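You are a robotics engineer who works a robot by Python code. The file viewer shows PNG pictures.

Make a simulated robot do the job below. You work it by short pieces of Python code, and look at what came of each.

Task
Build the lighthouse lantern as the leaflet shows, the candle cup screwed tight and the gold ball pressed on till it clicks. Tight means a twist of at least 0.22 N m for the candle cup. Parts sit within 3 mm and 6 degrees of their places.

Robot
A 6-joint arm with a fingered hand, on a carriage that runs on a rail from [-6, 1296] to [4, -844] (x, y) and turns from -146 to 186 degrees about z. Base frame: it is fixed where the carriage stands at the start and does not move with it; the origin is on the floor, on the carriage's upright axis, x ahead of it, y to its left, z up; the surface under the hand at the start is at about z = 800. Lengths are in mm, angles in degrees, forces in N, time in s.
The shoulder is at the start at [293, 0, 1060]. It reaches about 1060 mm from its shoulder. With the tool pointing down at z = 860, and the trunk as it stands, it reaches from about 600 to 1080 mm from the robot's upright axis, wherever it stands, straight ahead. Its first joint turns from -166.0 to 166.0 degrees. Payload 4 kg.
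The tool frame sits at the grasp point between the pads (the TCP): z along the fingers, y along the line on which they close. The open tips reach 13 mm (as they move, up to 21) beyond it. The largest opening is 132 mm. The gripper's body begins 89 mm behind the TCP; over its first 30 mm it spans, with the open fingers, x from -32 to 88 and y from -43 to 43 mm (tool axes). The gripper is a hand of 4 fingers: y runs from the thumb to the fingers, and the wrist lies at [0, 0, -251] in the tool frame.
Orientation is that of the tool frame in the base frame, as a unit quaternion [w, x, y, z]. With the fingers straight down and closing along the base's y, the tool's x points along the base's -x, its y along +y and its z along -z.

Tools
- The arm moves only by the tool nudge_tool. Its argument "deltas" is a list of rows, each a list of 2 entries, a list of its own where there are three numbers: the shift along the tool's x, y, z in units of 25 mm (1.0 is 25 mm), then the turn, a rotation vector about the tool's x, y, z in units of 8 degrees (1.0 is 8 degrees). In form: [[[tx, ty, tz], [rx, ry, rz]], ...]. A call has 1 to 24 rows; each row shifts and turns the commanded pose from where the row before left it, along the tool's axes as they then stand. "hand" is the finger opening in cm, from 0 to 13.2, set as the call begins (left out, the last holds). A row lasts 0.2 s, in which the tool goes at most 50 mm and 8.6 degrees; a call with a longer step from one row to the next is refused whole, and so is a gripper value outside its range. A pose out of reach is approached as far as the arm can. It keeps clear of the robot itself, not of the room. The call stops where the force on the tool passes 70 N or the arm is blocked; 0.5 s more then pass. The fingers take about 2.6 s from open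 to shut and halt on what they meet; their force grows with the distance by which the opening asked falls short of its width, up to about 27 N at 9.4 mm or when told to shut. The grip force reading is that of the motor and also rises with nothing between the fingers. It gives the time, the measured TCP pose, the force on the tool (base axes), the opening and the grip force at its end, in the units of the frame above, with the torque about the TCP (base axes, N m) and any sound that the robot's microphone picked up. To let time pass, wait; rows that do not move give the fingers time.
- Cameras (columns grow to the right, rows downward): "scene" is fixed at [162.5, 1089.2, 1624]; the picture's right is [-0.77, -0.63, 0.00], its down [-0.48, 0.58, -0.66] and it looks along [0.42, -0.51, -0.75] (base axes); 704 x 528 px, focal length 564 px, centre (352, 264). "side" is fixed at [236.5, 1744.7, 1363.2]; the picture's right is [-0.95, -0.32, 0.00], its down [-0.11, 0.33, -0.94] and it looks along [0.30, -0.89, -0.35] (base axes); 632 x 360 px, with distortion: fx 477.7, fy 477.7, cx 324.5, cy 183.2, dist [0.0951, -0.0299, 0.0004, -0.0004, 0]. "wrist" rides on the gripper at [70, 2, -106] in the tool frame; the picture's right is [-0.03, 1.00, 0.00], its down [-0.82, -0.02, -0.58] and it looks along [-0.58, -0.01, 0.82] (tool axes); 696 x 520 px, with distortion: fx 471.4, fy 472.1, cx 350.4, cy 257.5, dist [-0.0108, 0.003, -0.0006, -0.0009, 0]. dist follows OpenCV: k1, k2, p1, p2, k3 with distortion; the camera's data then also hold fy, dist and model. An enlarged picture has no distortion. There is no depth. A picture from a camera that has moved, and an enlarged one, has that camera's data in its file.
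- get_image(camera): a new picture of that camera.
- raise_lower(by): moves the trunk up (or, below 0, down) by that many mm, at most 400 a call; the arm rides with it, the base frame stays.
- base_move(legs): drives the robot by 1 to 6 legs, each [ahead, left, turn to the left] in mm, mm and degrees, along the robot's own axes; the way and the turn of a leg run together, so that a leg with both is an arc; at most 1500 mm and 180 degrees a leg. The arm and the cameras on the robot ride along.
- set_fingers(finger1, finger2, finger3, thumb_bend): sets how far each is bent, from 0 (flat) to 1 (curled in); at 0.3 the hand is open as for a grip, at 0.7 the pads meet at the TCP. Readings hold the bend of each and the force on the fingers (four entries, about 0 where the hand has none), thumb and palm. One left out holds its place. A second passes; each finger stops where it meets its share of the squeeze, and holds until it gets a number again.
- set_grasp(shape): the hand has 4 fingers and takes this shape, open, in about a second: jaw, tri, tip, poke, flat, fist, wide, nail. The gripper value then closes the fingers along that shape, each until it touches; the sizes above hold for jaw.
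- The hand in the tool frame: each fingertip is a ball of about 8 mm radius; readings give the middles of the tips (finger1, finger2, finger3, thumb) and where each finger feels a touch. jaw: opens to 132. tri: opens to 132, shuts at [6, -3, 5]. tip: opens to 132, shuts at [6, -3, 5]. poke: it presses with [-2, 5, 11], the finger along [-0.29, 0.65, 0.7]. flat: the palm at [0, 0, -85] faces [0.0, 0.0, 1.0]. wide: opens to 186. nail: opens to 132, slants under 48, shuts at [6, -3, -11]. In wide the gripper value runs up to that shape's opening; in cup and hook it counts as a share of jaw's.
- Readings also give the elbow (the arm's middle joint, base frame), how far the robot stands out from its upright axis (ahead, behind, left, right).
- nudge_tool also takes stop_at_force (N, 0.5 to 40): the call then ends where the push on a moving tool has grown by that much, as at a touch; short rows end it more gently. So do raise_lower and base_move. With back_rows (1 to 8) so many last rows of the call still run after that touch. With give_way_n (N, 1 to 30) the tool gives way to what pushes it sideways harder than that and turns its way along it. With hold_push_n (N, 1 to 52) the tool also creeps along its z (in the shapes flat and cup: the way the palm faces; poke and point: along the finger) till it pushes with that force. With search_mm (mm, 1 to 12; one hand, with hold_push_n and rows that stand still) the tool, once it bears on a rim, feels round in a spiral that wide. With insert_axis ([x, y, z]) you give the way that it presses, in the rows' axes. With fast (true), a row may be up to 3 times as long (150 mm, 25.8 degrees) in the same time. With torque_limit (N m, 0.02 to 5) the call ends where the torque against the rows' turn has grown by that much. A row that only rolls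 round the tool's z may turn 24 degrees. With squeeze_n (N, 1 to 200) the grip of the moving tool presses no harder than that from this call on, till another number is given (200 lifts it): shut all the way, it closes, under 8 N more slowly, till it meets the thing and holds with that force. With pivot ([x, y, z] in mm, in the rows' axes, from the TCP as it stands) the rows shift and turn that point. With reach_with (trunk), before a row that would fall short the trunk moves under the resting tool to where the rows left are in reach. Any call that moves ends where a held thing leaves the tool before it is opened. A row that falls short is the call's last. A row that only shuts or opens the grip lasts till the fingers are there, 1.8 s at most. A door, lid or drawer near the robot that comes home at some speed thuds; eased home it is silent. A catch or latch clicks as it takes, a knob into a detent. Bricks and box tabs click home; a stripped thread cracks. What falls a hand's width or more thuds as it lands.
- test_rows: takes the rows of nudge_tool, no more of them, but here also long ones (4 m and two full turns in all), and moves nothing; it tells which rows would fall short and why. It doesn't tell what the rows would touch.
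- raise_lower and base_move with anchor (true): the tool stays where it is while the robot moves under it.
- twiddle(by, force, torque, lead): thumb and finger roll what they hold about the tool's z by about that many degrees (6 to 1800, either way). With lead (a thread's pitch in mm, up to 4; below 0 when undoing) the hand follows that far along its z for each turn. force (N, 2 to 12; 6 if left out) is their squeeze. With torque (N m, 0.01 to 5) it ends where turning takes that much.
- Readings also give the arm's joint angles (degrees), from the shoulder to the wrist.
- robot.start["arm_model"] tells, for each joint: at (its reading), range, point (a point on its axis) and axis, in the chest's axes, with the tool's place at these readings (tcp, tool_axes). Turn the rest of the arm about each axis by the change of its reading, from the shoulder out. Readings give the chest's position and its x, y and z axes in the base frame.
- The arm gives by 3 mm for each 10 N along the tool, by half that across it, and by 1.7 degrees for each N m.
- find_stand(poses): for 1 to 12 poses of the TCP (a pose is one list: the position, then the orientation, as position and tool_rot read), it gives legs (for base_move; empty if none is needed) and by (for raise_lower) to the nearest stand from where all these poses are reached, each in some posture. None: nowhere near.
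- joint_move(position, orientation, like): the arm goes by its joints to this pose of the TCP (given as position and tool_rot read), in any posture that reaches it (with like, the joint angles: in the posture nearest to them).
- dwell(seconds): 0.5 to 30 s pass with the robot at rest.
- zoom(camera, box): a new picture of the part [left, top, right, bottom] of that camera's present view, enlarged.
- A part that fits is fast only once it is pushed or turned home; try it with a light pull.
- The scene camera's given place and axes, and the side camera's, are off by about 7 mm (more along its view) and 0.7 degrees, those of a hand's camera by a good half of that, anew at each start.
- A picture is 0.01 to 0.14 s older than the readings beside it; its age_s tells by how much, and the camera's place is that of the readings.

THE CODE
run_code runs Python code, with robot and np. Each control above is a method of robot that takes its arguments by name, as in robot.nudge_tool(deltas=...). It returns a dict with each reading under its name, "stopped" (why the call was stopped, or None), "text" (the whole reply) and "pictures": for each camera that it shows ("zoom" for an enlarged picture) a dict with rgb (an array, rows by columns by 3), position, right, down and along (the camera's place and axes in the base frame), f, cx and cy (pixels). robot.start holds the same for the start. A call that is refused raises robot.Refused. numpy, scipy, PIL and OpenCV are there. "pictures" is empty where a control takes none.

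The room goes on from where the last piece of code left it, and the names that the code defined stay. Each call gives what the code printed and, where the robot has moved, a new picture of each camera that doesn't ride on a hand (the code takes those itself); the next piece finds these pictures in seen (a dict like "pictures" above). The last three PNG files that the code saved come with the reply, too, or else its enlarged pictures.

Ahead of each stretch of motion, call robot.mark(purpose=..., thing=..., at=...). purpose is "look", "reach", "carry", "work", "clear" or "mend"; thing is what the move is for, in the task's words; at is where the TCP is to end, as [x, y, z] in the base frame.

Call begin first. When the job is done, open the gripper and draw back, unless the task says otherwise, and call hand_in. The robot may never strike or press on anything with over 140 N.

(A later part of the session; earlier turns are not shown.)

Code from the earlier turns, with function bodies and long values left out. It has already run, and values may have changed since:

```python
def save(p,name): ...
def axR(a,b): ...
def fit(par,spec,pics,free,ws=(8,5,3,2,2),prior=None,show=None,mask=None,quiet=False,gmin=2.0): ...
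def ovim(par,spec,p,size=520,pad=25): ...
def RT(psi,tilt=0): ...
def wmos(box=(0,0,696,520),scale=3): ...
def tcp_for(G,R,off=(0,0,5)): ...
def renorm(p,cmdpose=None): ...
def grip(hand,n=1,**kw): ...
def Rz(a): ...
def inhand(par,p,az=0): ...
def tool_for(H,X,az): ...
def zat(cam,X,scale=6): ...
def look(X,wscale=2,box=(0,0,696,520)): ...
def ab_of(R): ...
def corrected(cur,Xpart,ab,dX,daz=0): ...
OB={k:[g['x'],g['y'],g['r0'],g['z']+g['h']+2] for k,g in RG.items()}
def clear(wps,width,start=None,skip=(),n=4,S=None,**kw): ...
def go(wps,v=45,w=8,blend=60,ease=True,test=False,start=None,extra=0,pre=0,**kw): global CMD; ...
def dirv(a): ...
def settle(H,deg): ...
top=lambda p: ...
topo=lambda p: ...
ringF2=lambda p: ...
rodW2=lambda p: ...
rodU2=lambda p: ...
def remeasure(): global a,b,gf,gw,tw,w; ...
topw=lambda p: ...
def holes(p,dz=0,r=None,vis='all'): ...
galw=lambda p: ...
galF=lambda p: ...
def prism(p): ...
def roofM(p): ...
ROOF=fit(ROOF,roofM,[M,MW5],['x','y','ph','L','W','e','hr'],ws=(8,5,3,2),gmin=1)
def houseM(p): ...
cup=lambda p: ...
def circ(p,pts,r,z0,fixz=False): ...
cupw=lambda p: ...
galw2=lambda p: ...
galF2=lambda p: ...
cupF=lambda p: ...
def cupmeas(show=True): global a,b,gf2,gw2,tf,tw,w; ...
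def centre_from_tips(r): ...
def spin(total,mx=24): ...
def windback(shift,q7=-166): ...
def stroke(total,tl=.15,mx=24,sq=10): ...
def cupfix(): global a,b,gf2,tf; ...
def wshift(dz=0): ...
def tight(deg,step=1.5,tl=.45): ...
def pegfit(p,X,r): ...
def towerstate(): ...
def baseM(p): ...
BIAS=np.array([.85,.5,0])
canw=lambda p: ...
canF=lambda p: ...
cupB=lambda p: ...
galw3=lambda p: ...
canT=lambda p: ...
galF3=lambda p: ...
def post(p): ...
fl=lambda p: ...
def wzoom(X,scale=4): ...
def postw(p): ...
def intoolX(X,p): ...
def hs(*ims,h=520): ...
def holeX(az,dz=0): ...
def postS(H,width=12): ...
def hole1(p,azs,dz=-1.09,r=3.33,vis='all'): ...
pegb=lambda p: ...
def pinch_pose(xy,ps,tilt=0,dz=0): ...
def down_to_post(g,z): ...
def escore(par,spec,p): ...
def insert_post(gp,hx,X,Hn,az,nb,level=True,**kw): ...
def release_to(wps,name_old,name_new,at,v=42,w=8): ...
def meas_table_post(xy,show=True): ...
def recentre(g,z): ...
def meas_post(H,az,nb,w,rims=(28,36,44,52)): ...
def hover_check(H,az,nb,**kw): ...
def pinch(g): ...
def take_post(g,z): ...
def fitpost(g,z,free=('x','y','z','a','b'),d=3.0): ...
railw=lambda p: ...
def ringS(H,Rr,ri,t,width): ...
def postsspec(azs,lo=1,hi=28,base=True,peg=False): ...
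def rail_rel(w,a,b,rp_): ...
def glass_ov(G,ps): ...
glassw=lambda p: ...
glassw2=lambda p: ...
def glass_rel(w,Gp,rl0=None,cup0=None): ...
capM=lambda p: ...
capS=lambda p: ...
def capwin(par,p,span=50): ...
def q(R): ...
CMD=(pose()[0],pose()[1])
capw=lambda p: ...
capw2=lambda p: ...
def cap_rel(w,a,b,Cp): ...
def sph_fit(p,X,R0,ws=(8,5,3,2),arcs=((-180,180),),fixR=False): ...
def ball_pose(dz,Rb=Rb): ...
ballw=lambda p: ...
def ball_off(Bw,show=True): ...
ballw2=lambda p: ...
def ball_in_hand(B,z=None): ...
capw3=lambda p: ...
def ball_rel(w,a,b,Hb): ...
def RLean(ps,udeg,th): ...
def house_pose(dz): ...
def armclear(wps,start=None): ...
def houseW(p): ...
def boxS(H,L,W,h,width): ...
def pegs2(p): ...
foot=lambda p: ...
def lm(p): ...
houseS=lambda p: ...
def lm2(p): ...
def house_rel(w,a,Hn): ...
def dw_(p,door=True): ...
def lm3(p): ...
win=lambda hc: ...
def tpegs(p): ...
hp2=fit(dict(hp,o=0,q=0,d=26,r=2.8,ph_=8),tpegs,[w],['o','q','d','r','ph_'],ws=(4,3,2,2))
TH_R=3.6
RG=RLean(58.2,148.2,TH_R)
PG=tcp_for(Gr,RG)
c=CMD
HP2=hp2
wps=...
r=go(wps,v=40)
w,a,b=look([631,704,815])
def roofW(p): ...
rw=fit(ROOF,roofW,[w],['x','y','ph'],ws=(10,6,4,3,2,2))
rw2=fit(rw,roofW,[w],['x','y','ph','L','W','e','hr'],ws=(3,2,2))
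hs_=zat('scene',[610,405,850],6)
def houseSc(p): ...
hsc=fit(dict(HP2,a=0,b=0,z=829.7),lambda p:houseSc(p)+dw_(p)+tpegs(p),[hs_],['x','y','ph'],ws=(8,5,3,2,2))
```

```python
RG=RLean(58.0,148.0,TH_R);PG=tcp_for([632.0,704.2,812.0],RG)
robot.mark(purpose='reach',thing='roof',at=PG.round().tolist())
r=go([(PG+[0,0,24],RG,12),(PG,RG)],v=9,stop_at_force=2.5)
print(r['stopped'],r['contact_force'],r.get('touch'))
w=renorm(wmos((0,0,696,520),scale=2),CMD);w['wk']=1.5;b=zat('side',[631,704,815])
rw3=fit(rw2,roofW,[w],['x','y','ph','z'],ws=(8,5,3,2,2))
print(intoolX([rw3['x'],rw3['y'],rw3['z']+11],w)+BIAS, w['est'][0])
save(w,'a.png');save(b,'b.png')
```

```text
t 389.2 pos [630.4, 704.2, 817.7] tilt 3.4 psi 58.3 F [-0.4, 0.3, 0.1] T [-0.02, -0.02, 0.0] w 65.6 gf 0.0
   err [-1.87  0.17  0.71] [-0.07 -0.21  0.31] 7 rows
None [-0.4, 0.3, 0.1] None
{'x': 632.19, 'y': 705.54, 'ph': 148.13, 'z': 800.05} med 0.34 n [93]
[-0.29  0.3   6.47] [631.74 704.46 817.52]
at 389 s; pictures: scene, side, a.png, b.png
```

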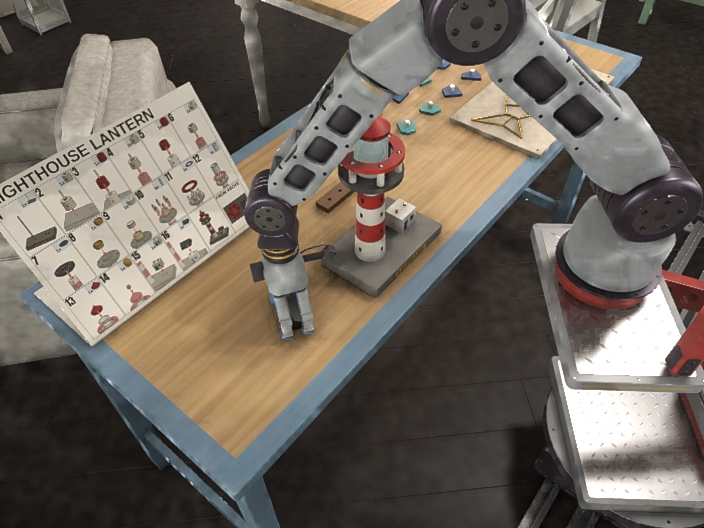

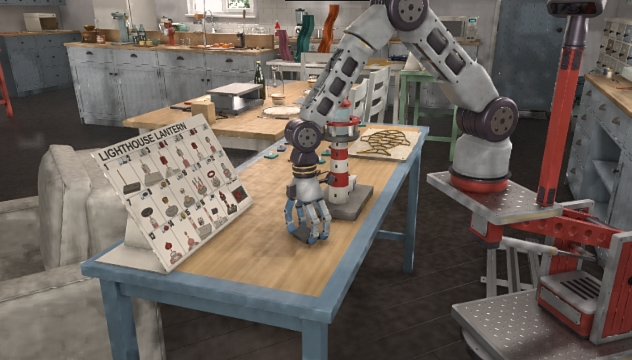

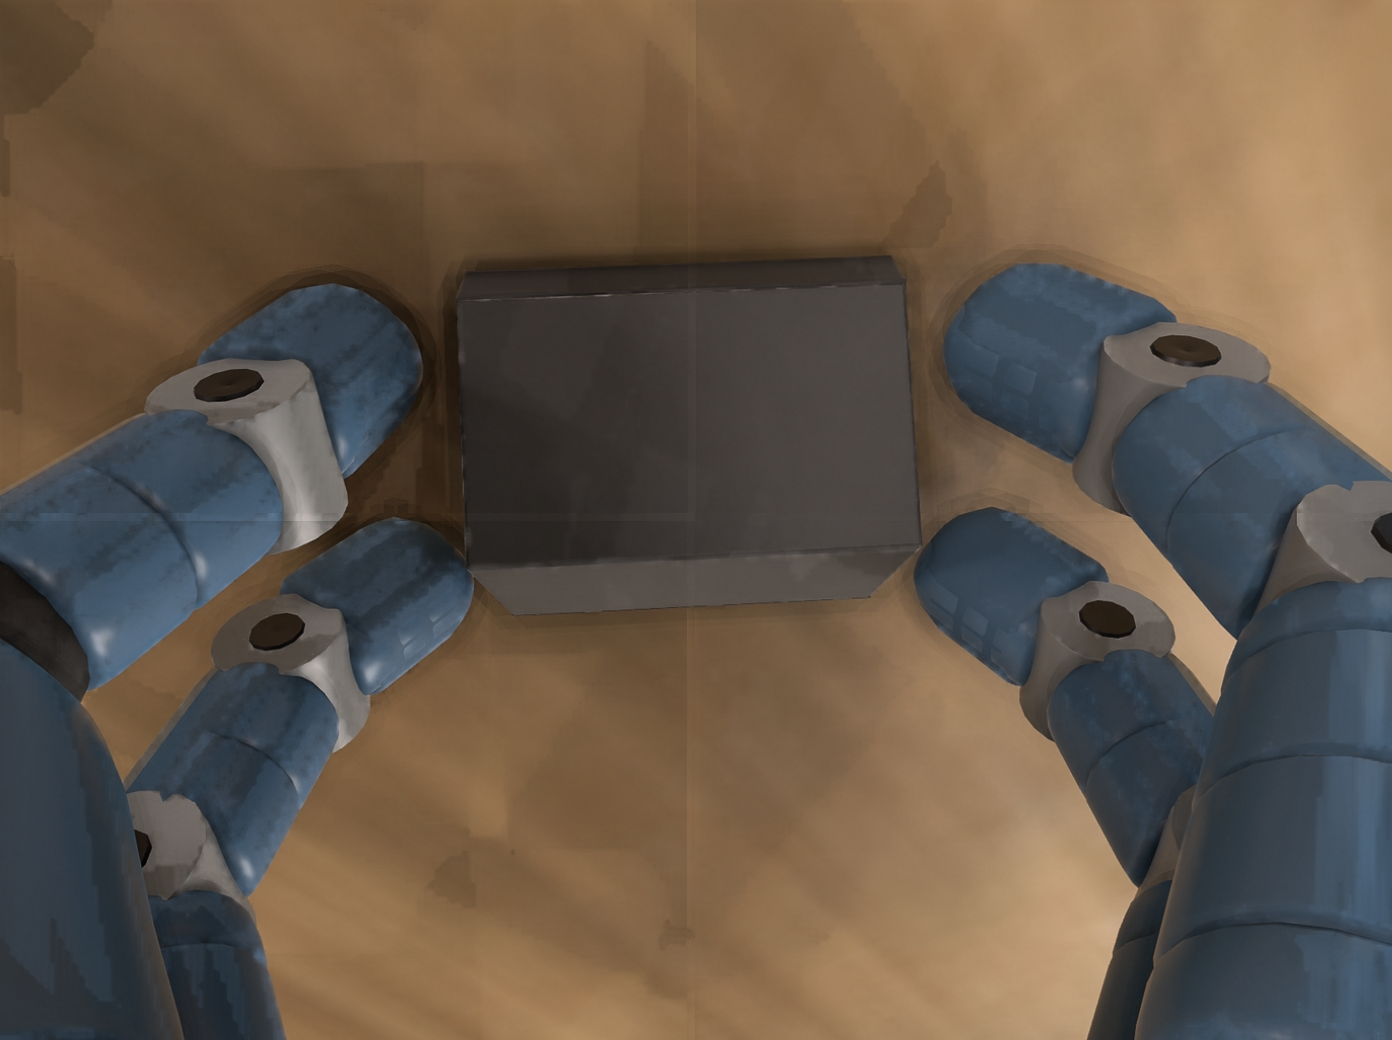

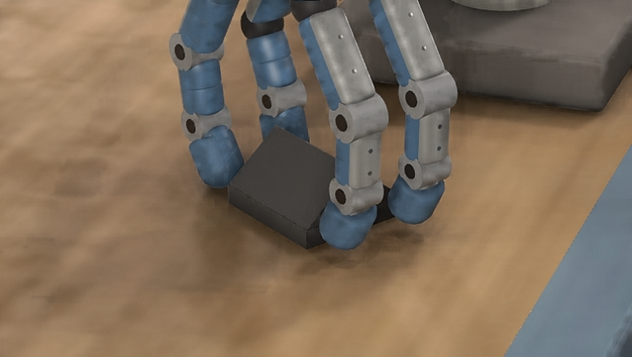

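```python
WR1=w
r=go([(CMD[0]+[0,0,-1.0],CMD[1])],v=3,ease=False,extra=2,hand=0,squeeze_n=10);print(r['finger forces'],r['fingertips'])
r=grip(0,squeeze_n=10)
w=renorm(wmos((0,0,696,520),scale=2),CMD);w['wk']=1.5;b=zat('side',[631,704,815])
rw4=fit(rw3,roofW,[w],['x','y','ph','z','a','b'],ws=(8,5,3,2,2))
print(intoolX([rw4['x'],rw4['y'],rw4['z']+11],w)+BIAS, w['est'][0])
save(w,'a.png');save(b,'b.png')
```

```text
t 390.2 pos [630.7, 703.4, 817.2] tilt 3.3 psi 58.3 F [0.1, 0.3, 0.1] T [0.03, -0.07, -0.03] w 52.4 gf 10.2
    ['mean force: [0.16, -0.04, 0.98]']
   err [-1.57 -0.63  1.21] [-0.02 -0.31  0.3 ] 3 rows
[1.6, 1.5, 2.0, 0.1, 1.9, 0.1] [[18.3, 35.0, 5.9], [-18.2, 34.5, 4.6], [-18.4, -35.2, 5.1], [17.9, -34.8, 5.8]]
t 390.5 pos [630.6, 703.3, 816.8] tilt 3.3 psi 58.3 F [0.7, -0.2, -0.3] T [-0.04, 0.01, -0.05] w 50.9 gf 9.8
    ['mean force: [-0.04, -0.35, 0.3]']
    [8.5, 8.4, 8.1, 0.0, 8.9, 0.1] [[18.2, 33.5, 5.0], [-17.8, 34.4, 5.1], [-18.2, -32.8, 5.0], [18.0, -32.9, 5.2]]
{'x': 632.28, 'y': 704.95, 'ph': 148.06, 'z': 800.37, 'a': 0.07, 'b': 0.08} med 0.38 n [87]
[-0.45  0.4   4.61] [631.73 703.75 815.97]
at 391 s; pictures: scene, side, a.png, b.png
```

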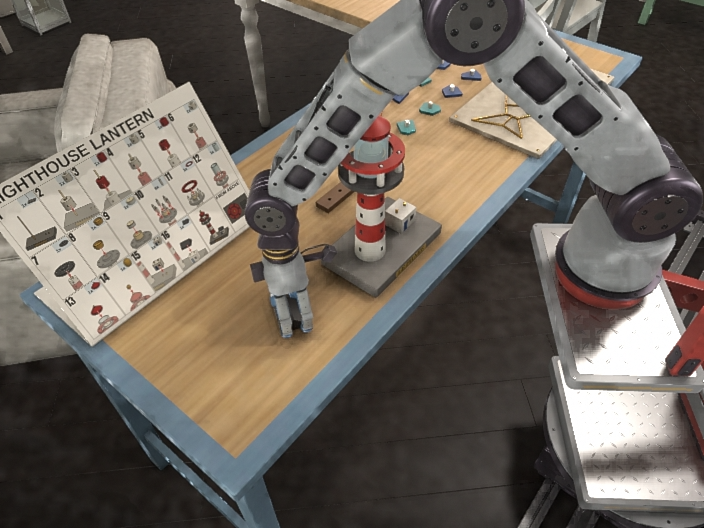

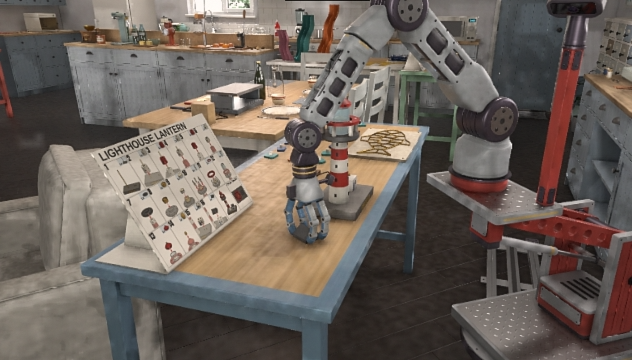

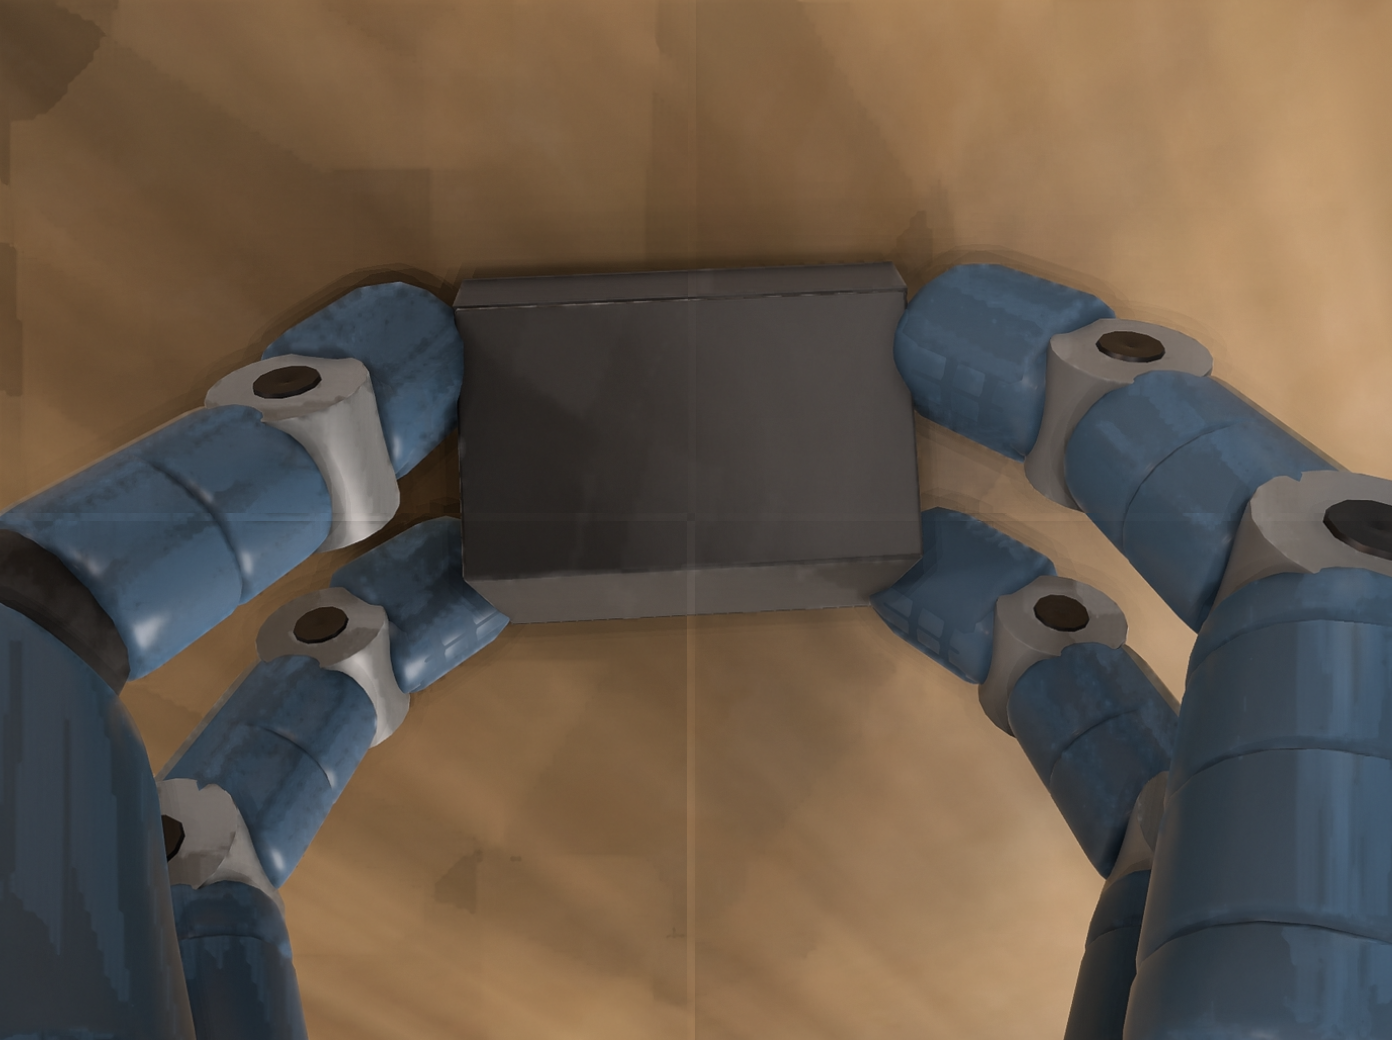

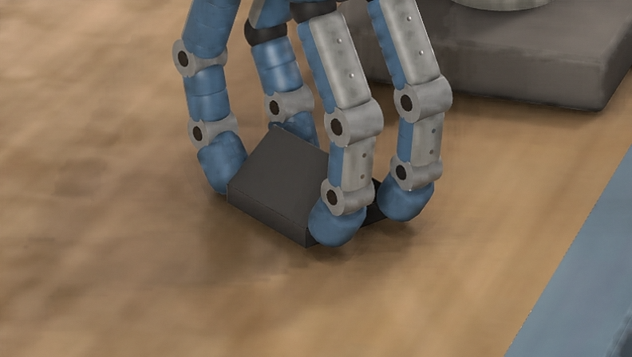

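```python
rd=fit(dict(rw3,z=800.5,a=0,b=0),roofW,[WR1],['x','y','ph','L','W','e','hr'],ws=(3,2,2))
def roofW2(p):
    m=roofW(p);return m[:4]
def rmask(p,uv,P): return np.ones(len(uv),bool)
rw4=fit(rd,roofW,[w],['x','y','ph','z','a','b'],ws=(8,5,3,2,2))
save(hs(ovim(rd,roofW,WR1,700),ovim(rw4,roofW,w,700),h=700),'a.png')
HR=inhand(rw4,w,rw4['ph']);print(HR)
for k in list(OB):
    if k.startswith('roof'):OB.pop(k)
XH=np.array([610.4,405.1,867.0])
Pf,Rf=tool_for(HR,XH,90.1);print(Pf,Rf)
S=boxS(HR,55.6,51.2,12,51)
hov=(Pf+[0,-4,16],Rf)
c=CMD
wps=[(c[0]+[0,0,55],c[1],35),((790,610,930),RT(40),90),((795,400,935),RLean(10,90,2),90),(hov[0]+[60,-4,4],Rf,40),hov]
clear(wps,51,S=S,n=7);armclear(wps);print(go(wps,test=True,v=40))
clear([(Pf+[0,0,12],Rf),(Pf,Rf)],51,start=hov,n=4)
clear([(Pf+[0,-3,40],Rf)],68,start=(Pf,Rf),n=4)
```

```text
{'x': 632.15, 'y': 705.43, 'ph': 148.06, 'L': 55.18, 'W': 51.38, 'e': 9.49, 'hr': 30.49} med 0.16 n [94]
{'x': 632.31, 'y': 704.95, 'ph': 148.24, 'z': 800.62, 'a': 0.22, 'b': 0.42} med 0.3 n [90]
(array([-1.29, -0.74, 15.33]), array([[-0.  ,  1.  , -0.  ],
       [ 1.  ,  0.  ,  0.05],
       [ 0.05, -0.  , -1.  ]]))
[609.07 405.08 882.35] [[-1.   -0.    0.  ]
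 [-0.    1.    0.05]
 [-0.    0.05 -1.  ]]
  clear table (4.4, [632.0, 704.0, 822.0], [18.0, -34.0, 5.0])
  clear gal (6.9, [609.0, 401.0, 898.0], [0.0, 32.0, -115.0])
  clear tp1 (8.2, [609.0, 401.0, 898.0], [-1.0, 25.0, 15.0])
  clear tp0 (8.3, [609.0, 401.0, 898.0], [-1.0, -1.0, 13.0])
  clear q-92 (12.2, [609.0, 401.0, 898.0], [0.0, 32.0, -130.0])
  clear house0 (14.5, [609.0, 401.0, 898.0], [-18.0, -34.0, 5.0])
  clear house1 (15.0, [609.0, 401.0, 898.0], [-1.0, -1.0, 13.0])
  forearm (np.float64(48.5), [740.0, 637.0, 911.0])
17 rows: every row is in reach
  clear house0 (-1.8, [609.0, 405.0, 882.0], [-18.0, -34.0, 5.0])
  clear house1 (1.6, [609.0, 405.0, 882.0], [-18.0, 34.0, 5.0])
  clear gal (3.3, [609.0, 405.0, 888.0], [0.0, 32.0, -115.0])
  clear q-92 (10.0, [609.0, 404.0, 894.0], [0.0, 32.0, -130.0])
  clear gal (3.7, [609.0, 405.0, 888.0], [0.0, 32.0, -115.0])
  clear house0 (5.5, [609.0, 405.0, 888.0], [-18.0, -42.0, 5.0])
  clear rail (8.7, [609.0, 402.0, 922.0], [0.0, 32.0, -130.0])
  clear W2 (9.1, [609.0, 405.0, 888.0], [-18.0, 52.0, -17.0])
at 391 s; pictures: scene, side, a.png
```

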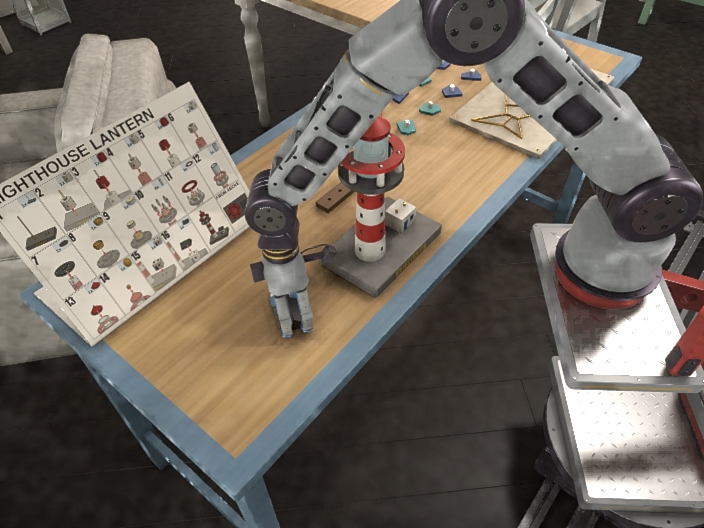

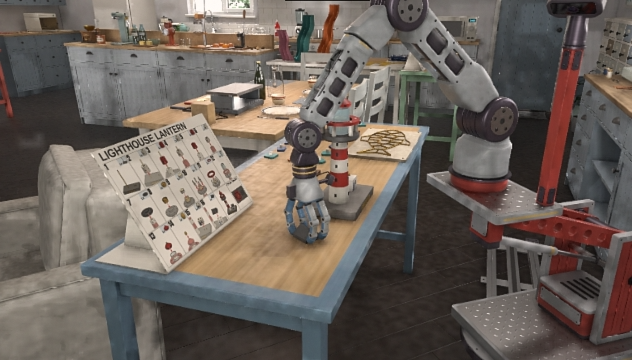

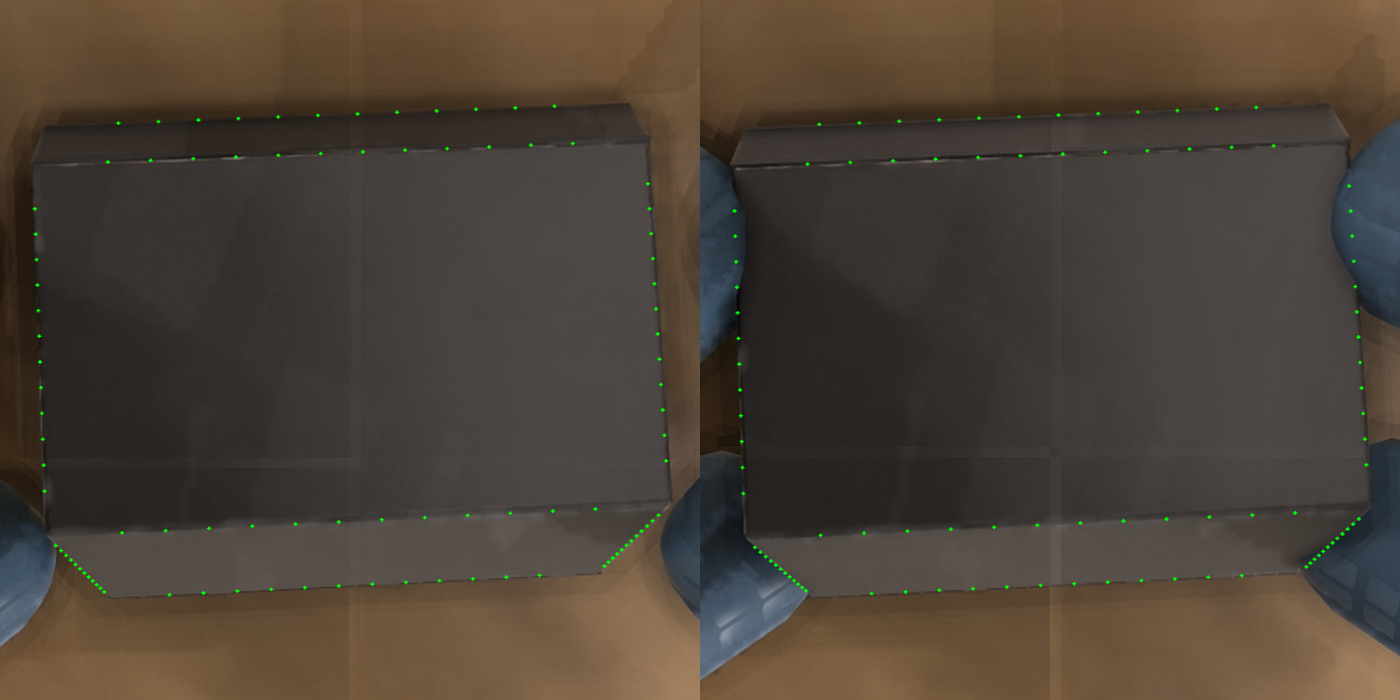

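```python
RD=rd
hov=(Pf+[0,-4.5,15],Rf)
wps=[(c[0]+[0,0,55],c[1],35),((790,610,930),RT(40),90),((795,395,935),RLean(10,90,2),90),(hov[0]+[60,-6,6],Rf,40),hov]
robot.mark(purpose='carry',thing='roof',at=Pf.round().tolist())
r=go(wps,v=38)
print(r['stopped'],r['width'],r['contact_force'],r['finger forces'],r.get('heard'))
w,a,b=look([610,405,875]);save(w,'a.png');save(hs(a['rgb'],zat('scene',[610,450,1020],5)['rgb'],h=520),'b.png')
```

```text
t 394.5 pos [609.7, 398.1, 899.7] tilt 2.7 psi 0.2 F [-0.1, -0.1, 0.0] T [-0.03, -0.04, -0.01] w 50.7 gf 9.5
   err [ 0.63 -2.48  2.35] [-0.19 -0.2   0.08] 18 rows
None 50.7 [-0.1, -0.1, 0.0] [8.4, 8.4, 8.0, 0.1, 8.7, 0.0] None
at 395 s; pictures: scene, side, a.png, b.png
```

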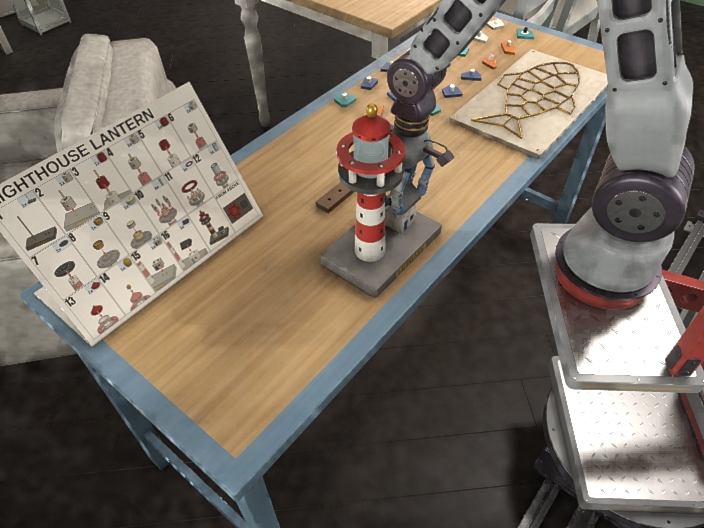

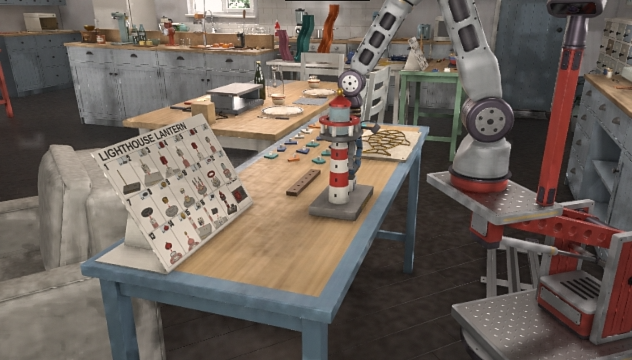

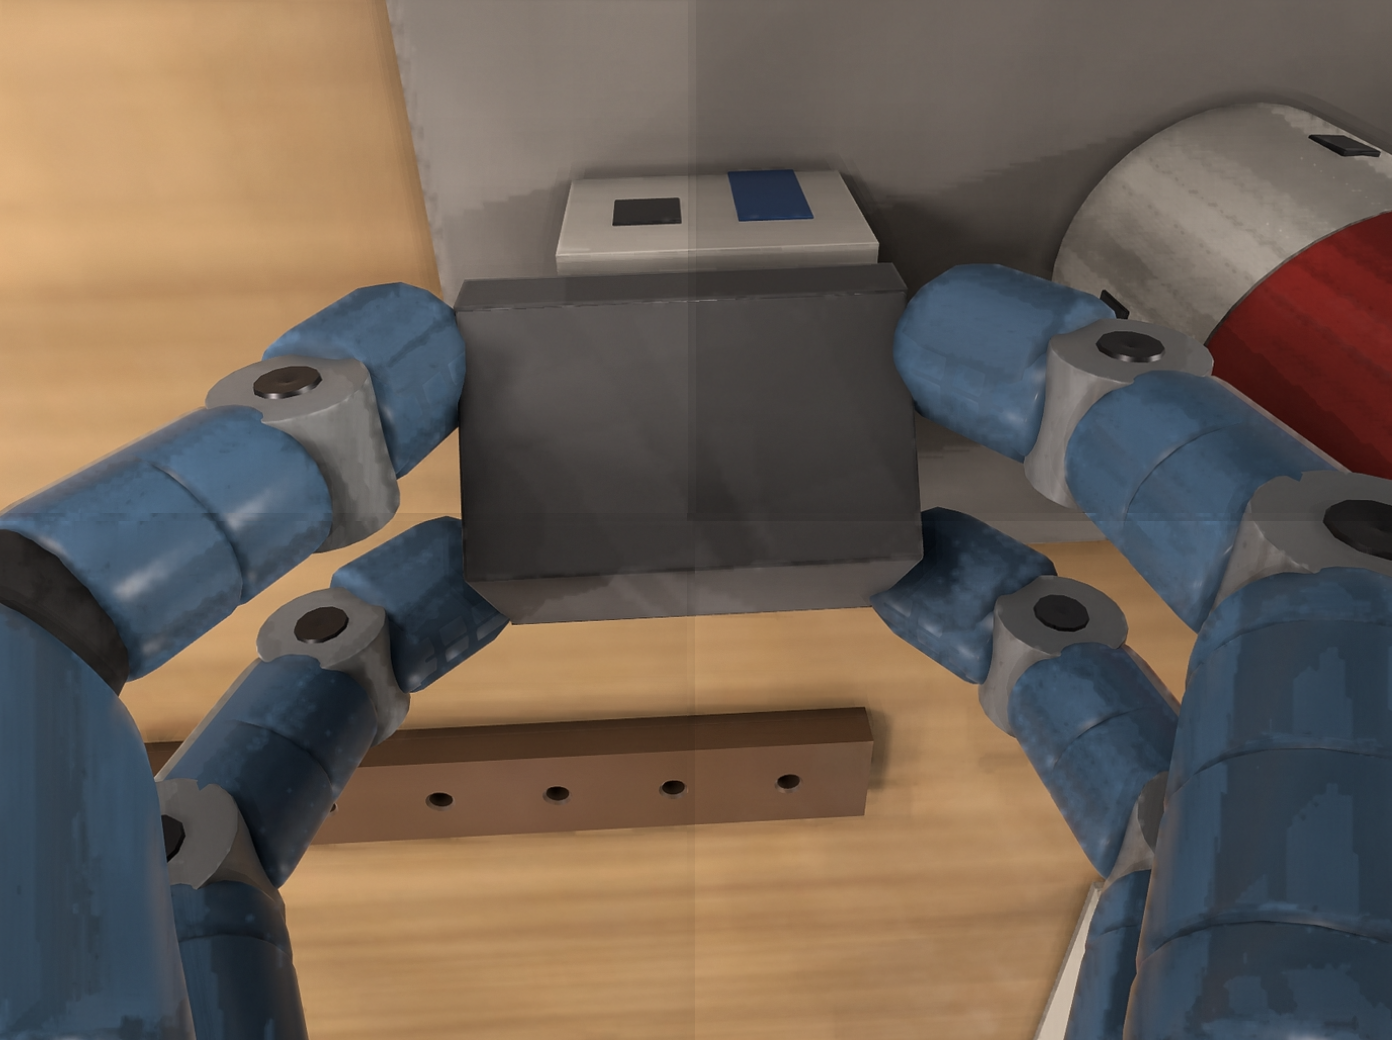

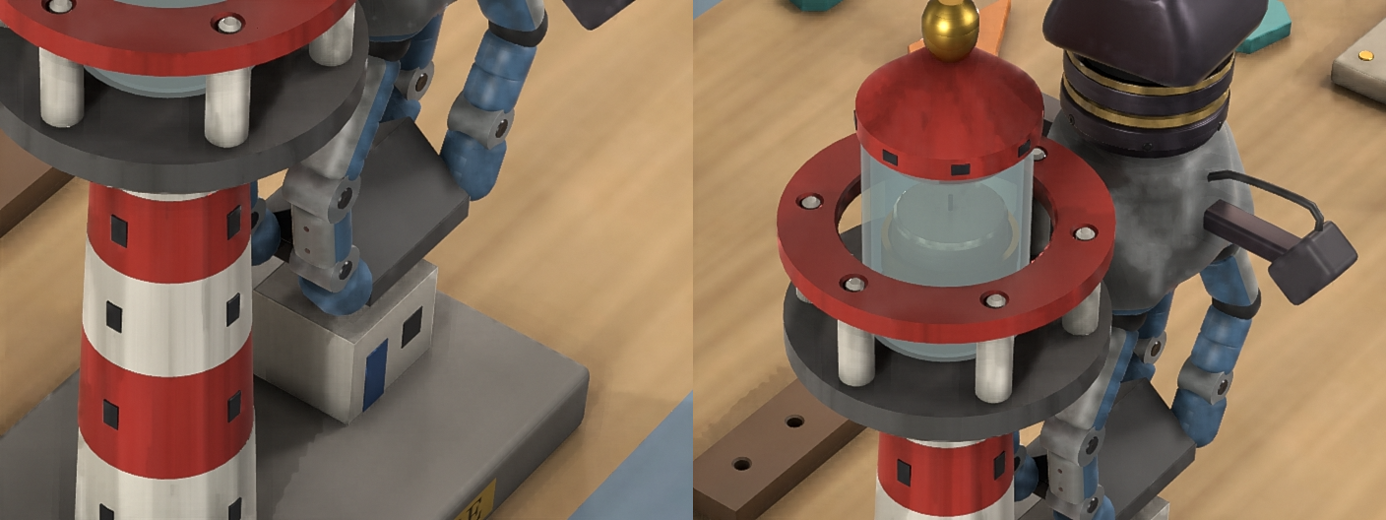

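```python
def predR(H,w,az0):
    X=w['est'][0]+w['est'][1]@H[0];Rr=w['est'][1]@H[1];a_,b_=ab_of(Rr);Q=axR(a_,b_).T@Rr
    return dict(RD,x=X[0],y=X[1],z=X[2],a=a_,b=b_,ph=np.degrees(np.arctan2(Q[1,0],Q[0,0])))
houseF=lambda p:[houseW(p)[i] for i in(0,1,5,6)]+dw_(p)
def meas(w,hspec=houseF):
    r0=predR(HR,w,0);print({k:round(float(r0[k]),2) for k in('x','y','z','ph','a','b')})
    rr=fit(r0,roofW,[w],['x','y','z','ph','a','b'],ws=(4,3,2,2))
    h1=fit(dict(HP2,a=0,b=0),hspec,[w],['x','y','ph'],ws=(10,6,4,3,2,2))
    h2=fit(h1,hspec,[w],['x','y','z','ph'],ws=(3,2,2))
    for h_ in(h1,h2):print('house top - roof',(np.array([h_['x'],h_['y'],h_['z']+h_['h']])-[rr['x'],rr['y'],rr['z']]).round(2),round(h_['ph']-rr['ph'],2))
    save(hs(ovim(rr,roofW,w,700),ovim(h2,hspec,w,700),h=700),'a.png');return rr,h1,h2
rr,h1,h2=meas(w)
# scene camera: the roof's visible edges
def roofSc(p):
    P,L,W,e,h=prism(p)
    return [('l',P(-L,W,0),P(L*.6,W,0)),('l',P(-L,W,e),P(L*.6,W,e)),('l',P(-L,W*.6,e+(h-e)*.4),P(-L,0,h)),('l',P(-L,0,h),P(-L*.2,0,h)),('l',P(-L,W,0),P(-L,W,e))]
rs=fit(dict(rr,z=rr['z']+.7),roofSc,[a],['x','y'],ws=(6,4,3,2,2));save(ovim(rs,roofSc,a,700,pad=60),'b.png');print(hsc['x'],hsc['y'])
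```

```text
{'x': 610.86, 'y': 399.54, 'z': 882.89, 'ph': 90.22, 'a': -0.18, 'b': -0.21}
{'x': 611.11, 'y': 399.67, 'z': 882.95, 'ph': 90.32, 'a': -0.26, 'b': -0.46} med 0.31 n [89]
{'x': 609.79, 'y': 405.52, 'ph': 89.84} med 0.33 n [128]
{'x': 610.07, 'y': 405.59, 'z': 827.75, 'ph': 89.95} med 0.15 n [128]
house top - roof [ -1.32   5.85 -16.76] -0.48
house top - roof [ -1.04   5.92 -17.75] -0.37
{'x': 611.83, 'y': 398.4} med 0.28 n [60]
609.9268667575009 405.1553696815173
at 395 s; pictures: a.png, b.png
```

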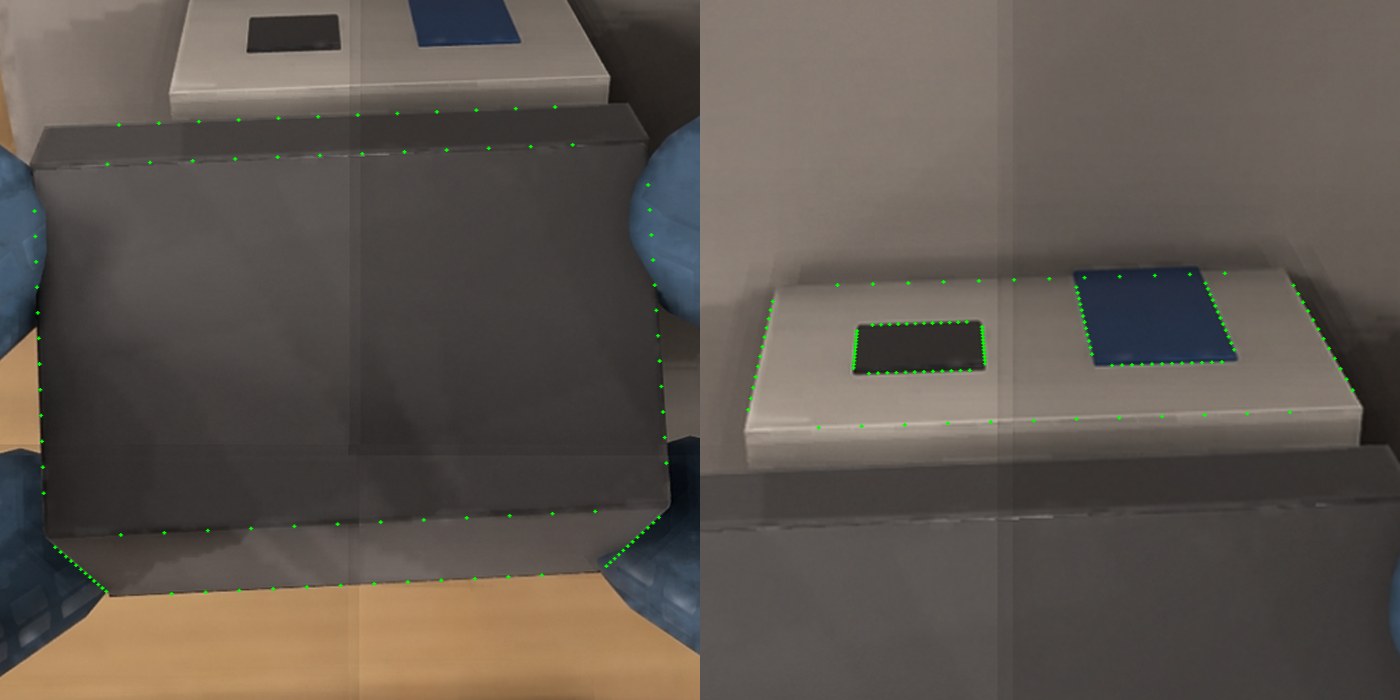

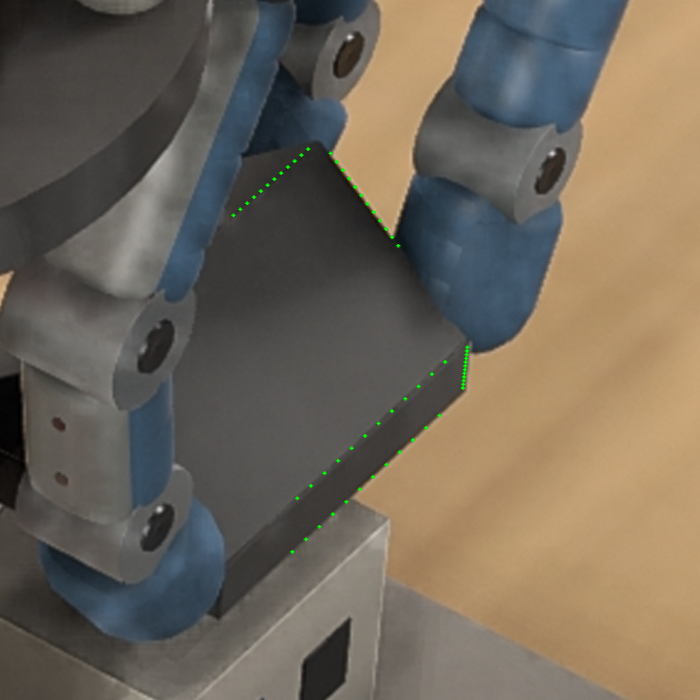

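```python
Xp=np.array([rr['x'],rr['y'],rr['z']])
tg=corrected(CMD,Xp,(0,0),np.array([-1.1,5.8,-7.0]),-0.35)
r=go([tg],v=4,stop_at_force=3);print(r['stopped'],r['contact_force'])
w=renorm(wmos((0,0,696,520),scale=2),CMD);w['wk']=1.5
houseF2=lambda p:[houseW(p)[i] for i in(0,5,6)]+dw_(p)
rr,h1,h2=meas(w,houseF2)
```

```text
t 395.8 pos [608.0, 405.2, 891.1] tilt 2.8 psi -0.2 F [0.3, -1.1, -1.1] T [0.02, -0.01, 0.05] w 50.7 gf 10.1
   err [ 0.03 -1.19  0.75] [-0.08 -0.07 -0.03] 5 rows
None [0.3, -1.1, -1.1]
{'x': 609.51, 'y': 406.07, 'z': 875.16, 'ph': 89.72, 'a': -0.09, 'b': -0.13}
{'x': 609.62, 'y': 406.23, 'z': 875.37, 'ph': 89.83, 'a': -0.1, 'b': -0.44} med 0.33 n [89]
{'x': 610.89, 'y': 405.0, 'ph': 90.03} med 0.17 n [114]
{'x': 610.74, 'y': 405.0, 'z': 829.25, 'ph': 90.01} med 0.03 n [114]
house top - roof [ 1.28 -1.22 -9.18] 0.2
house top - roof [ 1.12 -1.23 -8.67] 0.17
at 396 s; pictures: scene, side, a.png
```

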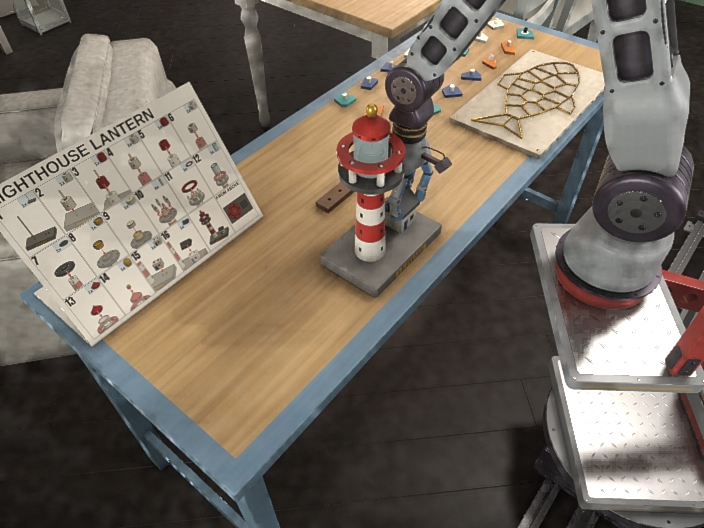

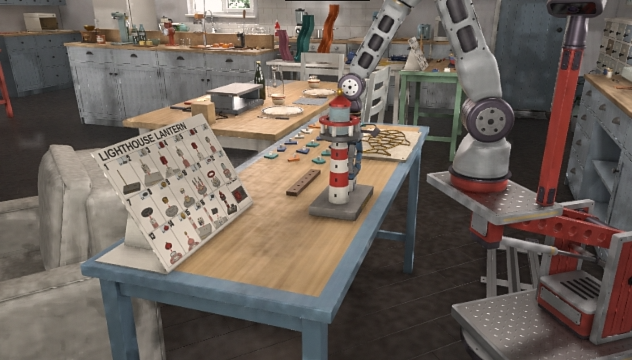

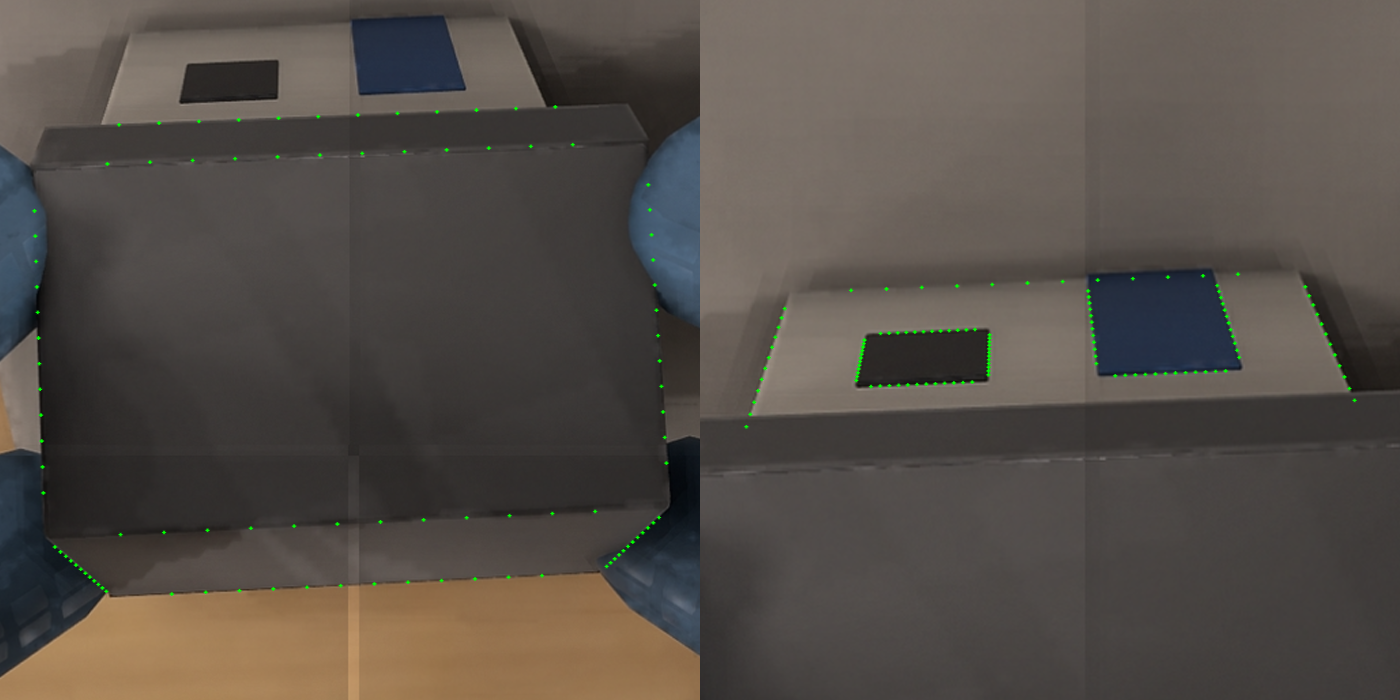

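```python
c=CMD
r=go([(c[0]+[1.0,-1.1,-0.3],c[1],0.5),(c[0]+[1.0,-1.1,-11],c[1])],v=1.8,stop_at_force=3.5);print(r['stopped'],r['contact_force'],r.get('heard'))
w=renorm(wmos((0,0,696,520),scale=2),CMD);w['wk']=1.5
def houseF3(p):
    Q=Rz(p['ph']);L,W,h=p['L']/2,p['W']/2,p['h'];P=lambda *v:Q@np.array(v)
    d=dw_(dict(p,dh=18,z1=19))
    return [('l',P(-L,W,0),P(L,W,0)),('l',P(-L,W,0),P(-L,W,18)),('l',P(L,W,0),P(L,W,18)),d[0],d[1],d[3],d[4],d[5]]
rr,h1,h2=meas(w,houseF3)
a=zat('scene',[610,405,865]);save(hs(a['rgb'],w['rgb'],h=600),'b.png')
```

```text
t 398.0 pos [608.4, 402.8, 882.1] tilt 2.9 psi -0.2 F [-0.4, 0.6, 0.3] T [0.0, 0.04, -0.03] w 50.9 gf 10.6
    ["stopped in row 9: the force on the tool changed by as much as was asked; the commanded pose now lies on the row's line, as far along as the tool got"]
stopped in row 9: the force on the tool changed by as much as was asked; the commanded pose now lies on the row's line, as far along as the tool got [-0.4, 0.6, 0.3] None
{'x': 610.0, 'y': 403.63, 'z': 866.06, 'ph': 89.72, 'a': -0.04, 'b': -0.07}
{'x': 609.94, 'y': 403.88, 'z': 866.47, 'ph': 89.98, 'a': 0.19, 'b': -0.13} med 0.39 n [88]
{'x': 610.1, 'y': 403.92, 'ph': 89.69} med 0.15 n [92]
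{'x': 610.17, 'y': 404.0, 'z': 828.27, 'ph': 89.97} med 0.01 n [92]
house top - roof [ 0.16  0.04 -0.29] -0.29
house top - roof [ 0.23  0.12 -0.77] -0.01
at 398 s; pictures: scene, side, a.png, b.png
```

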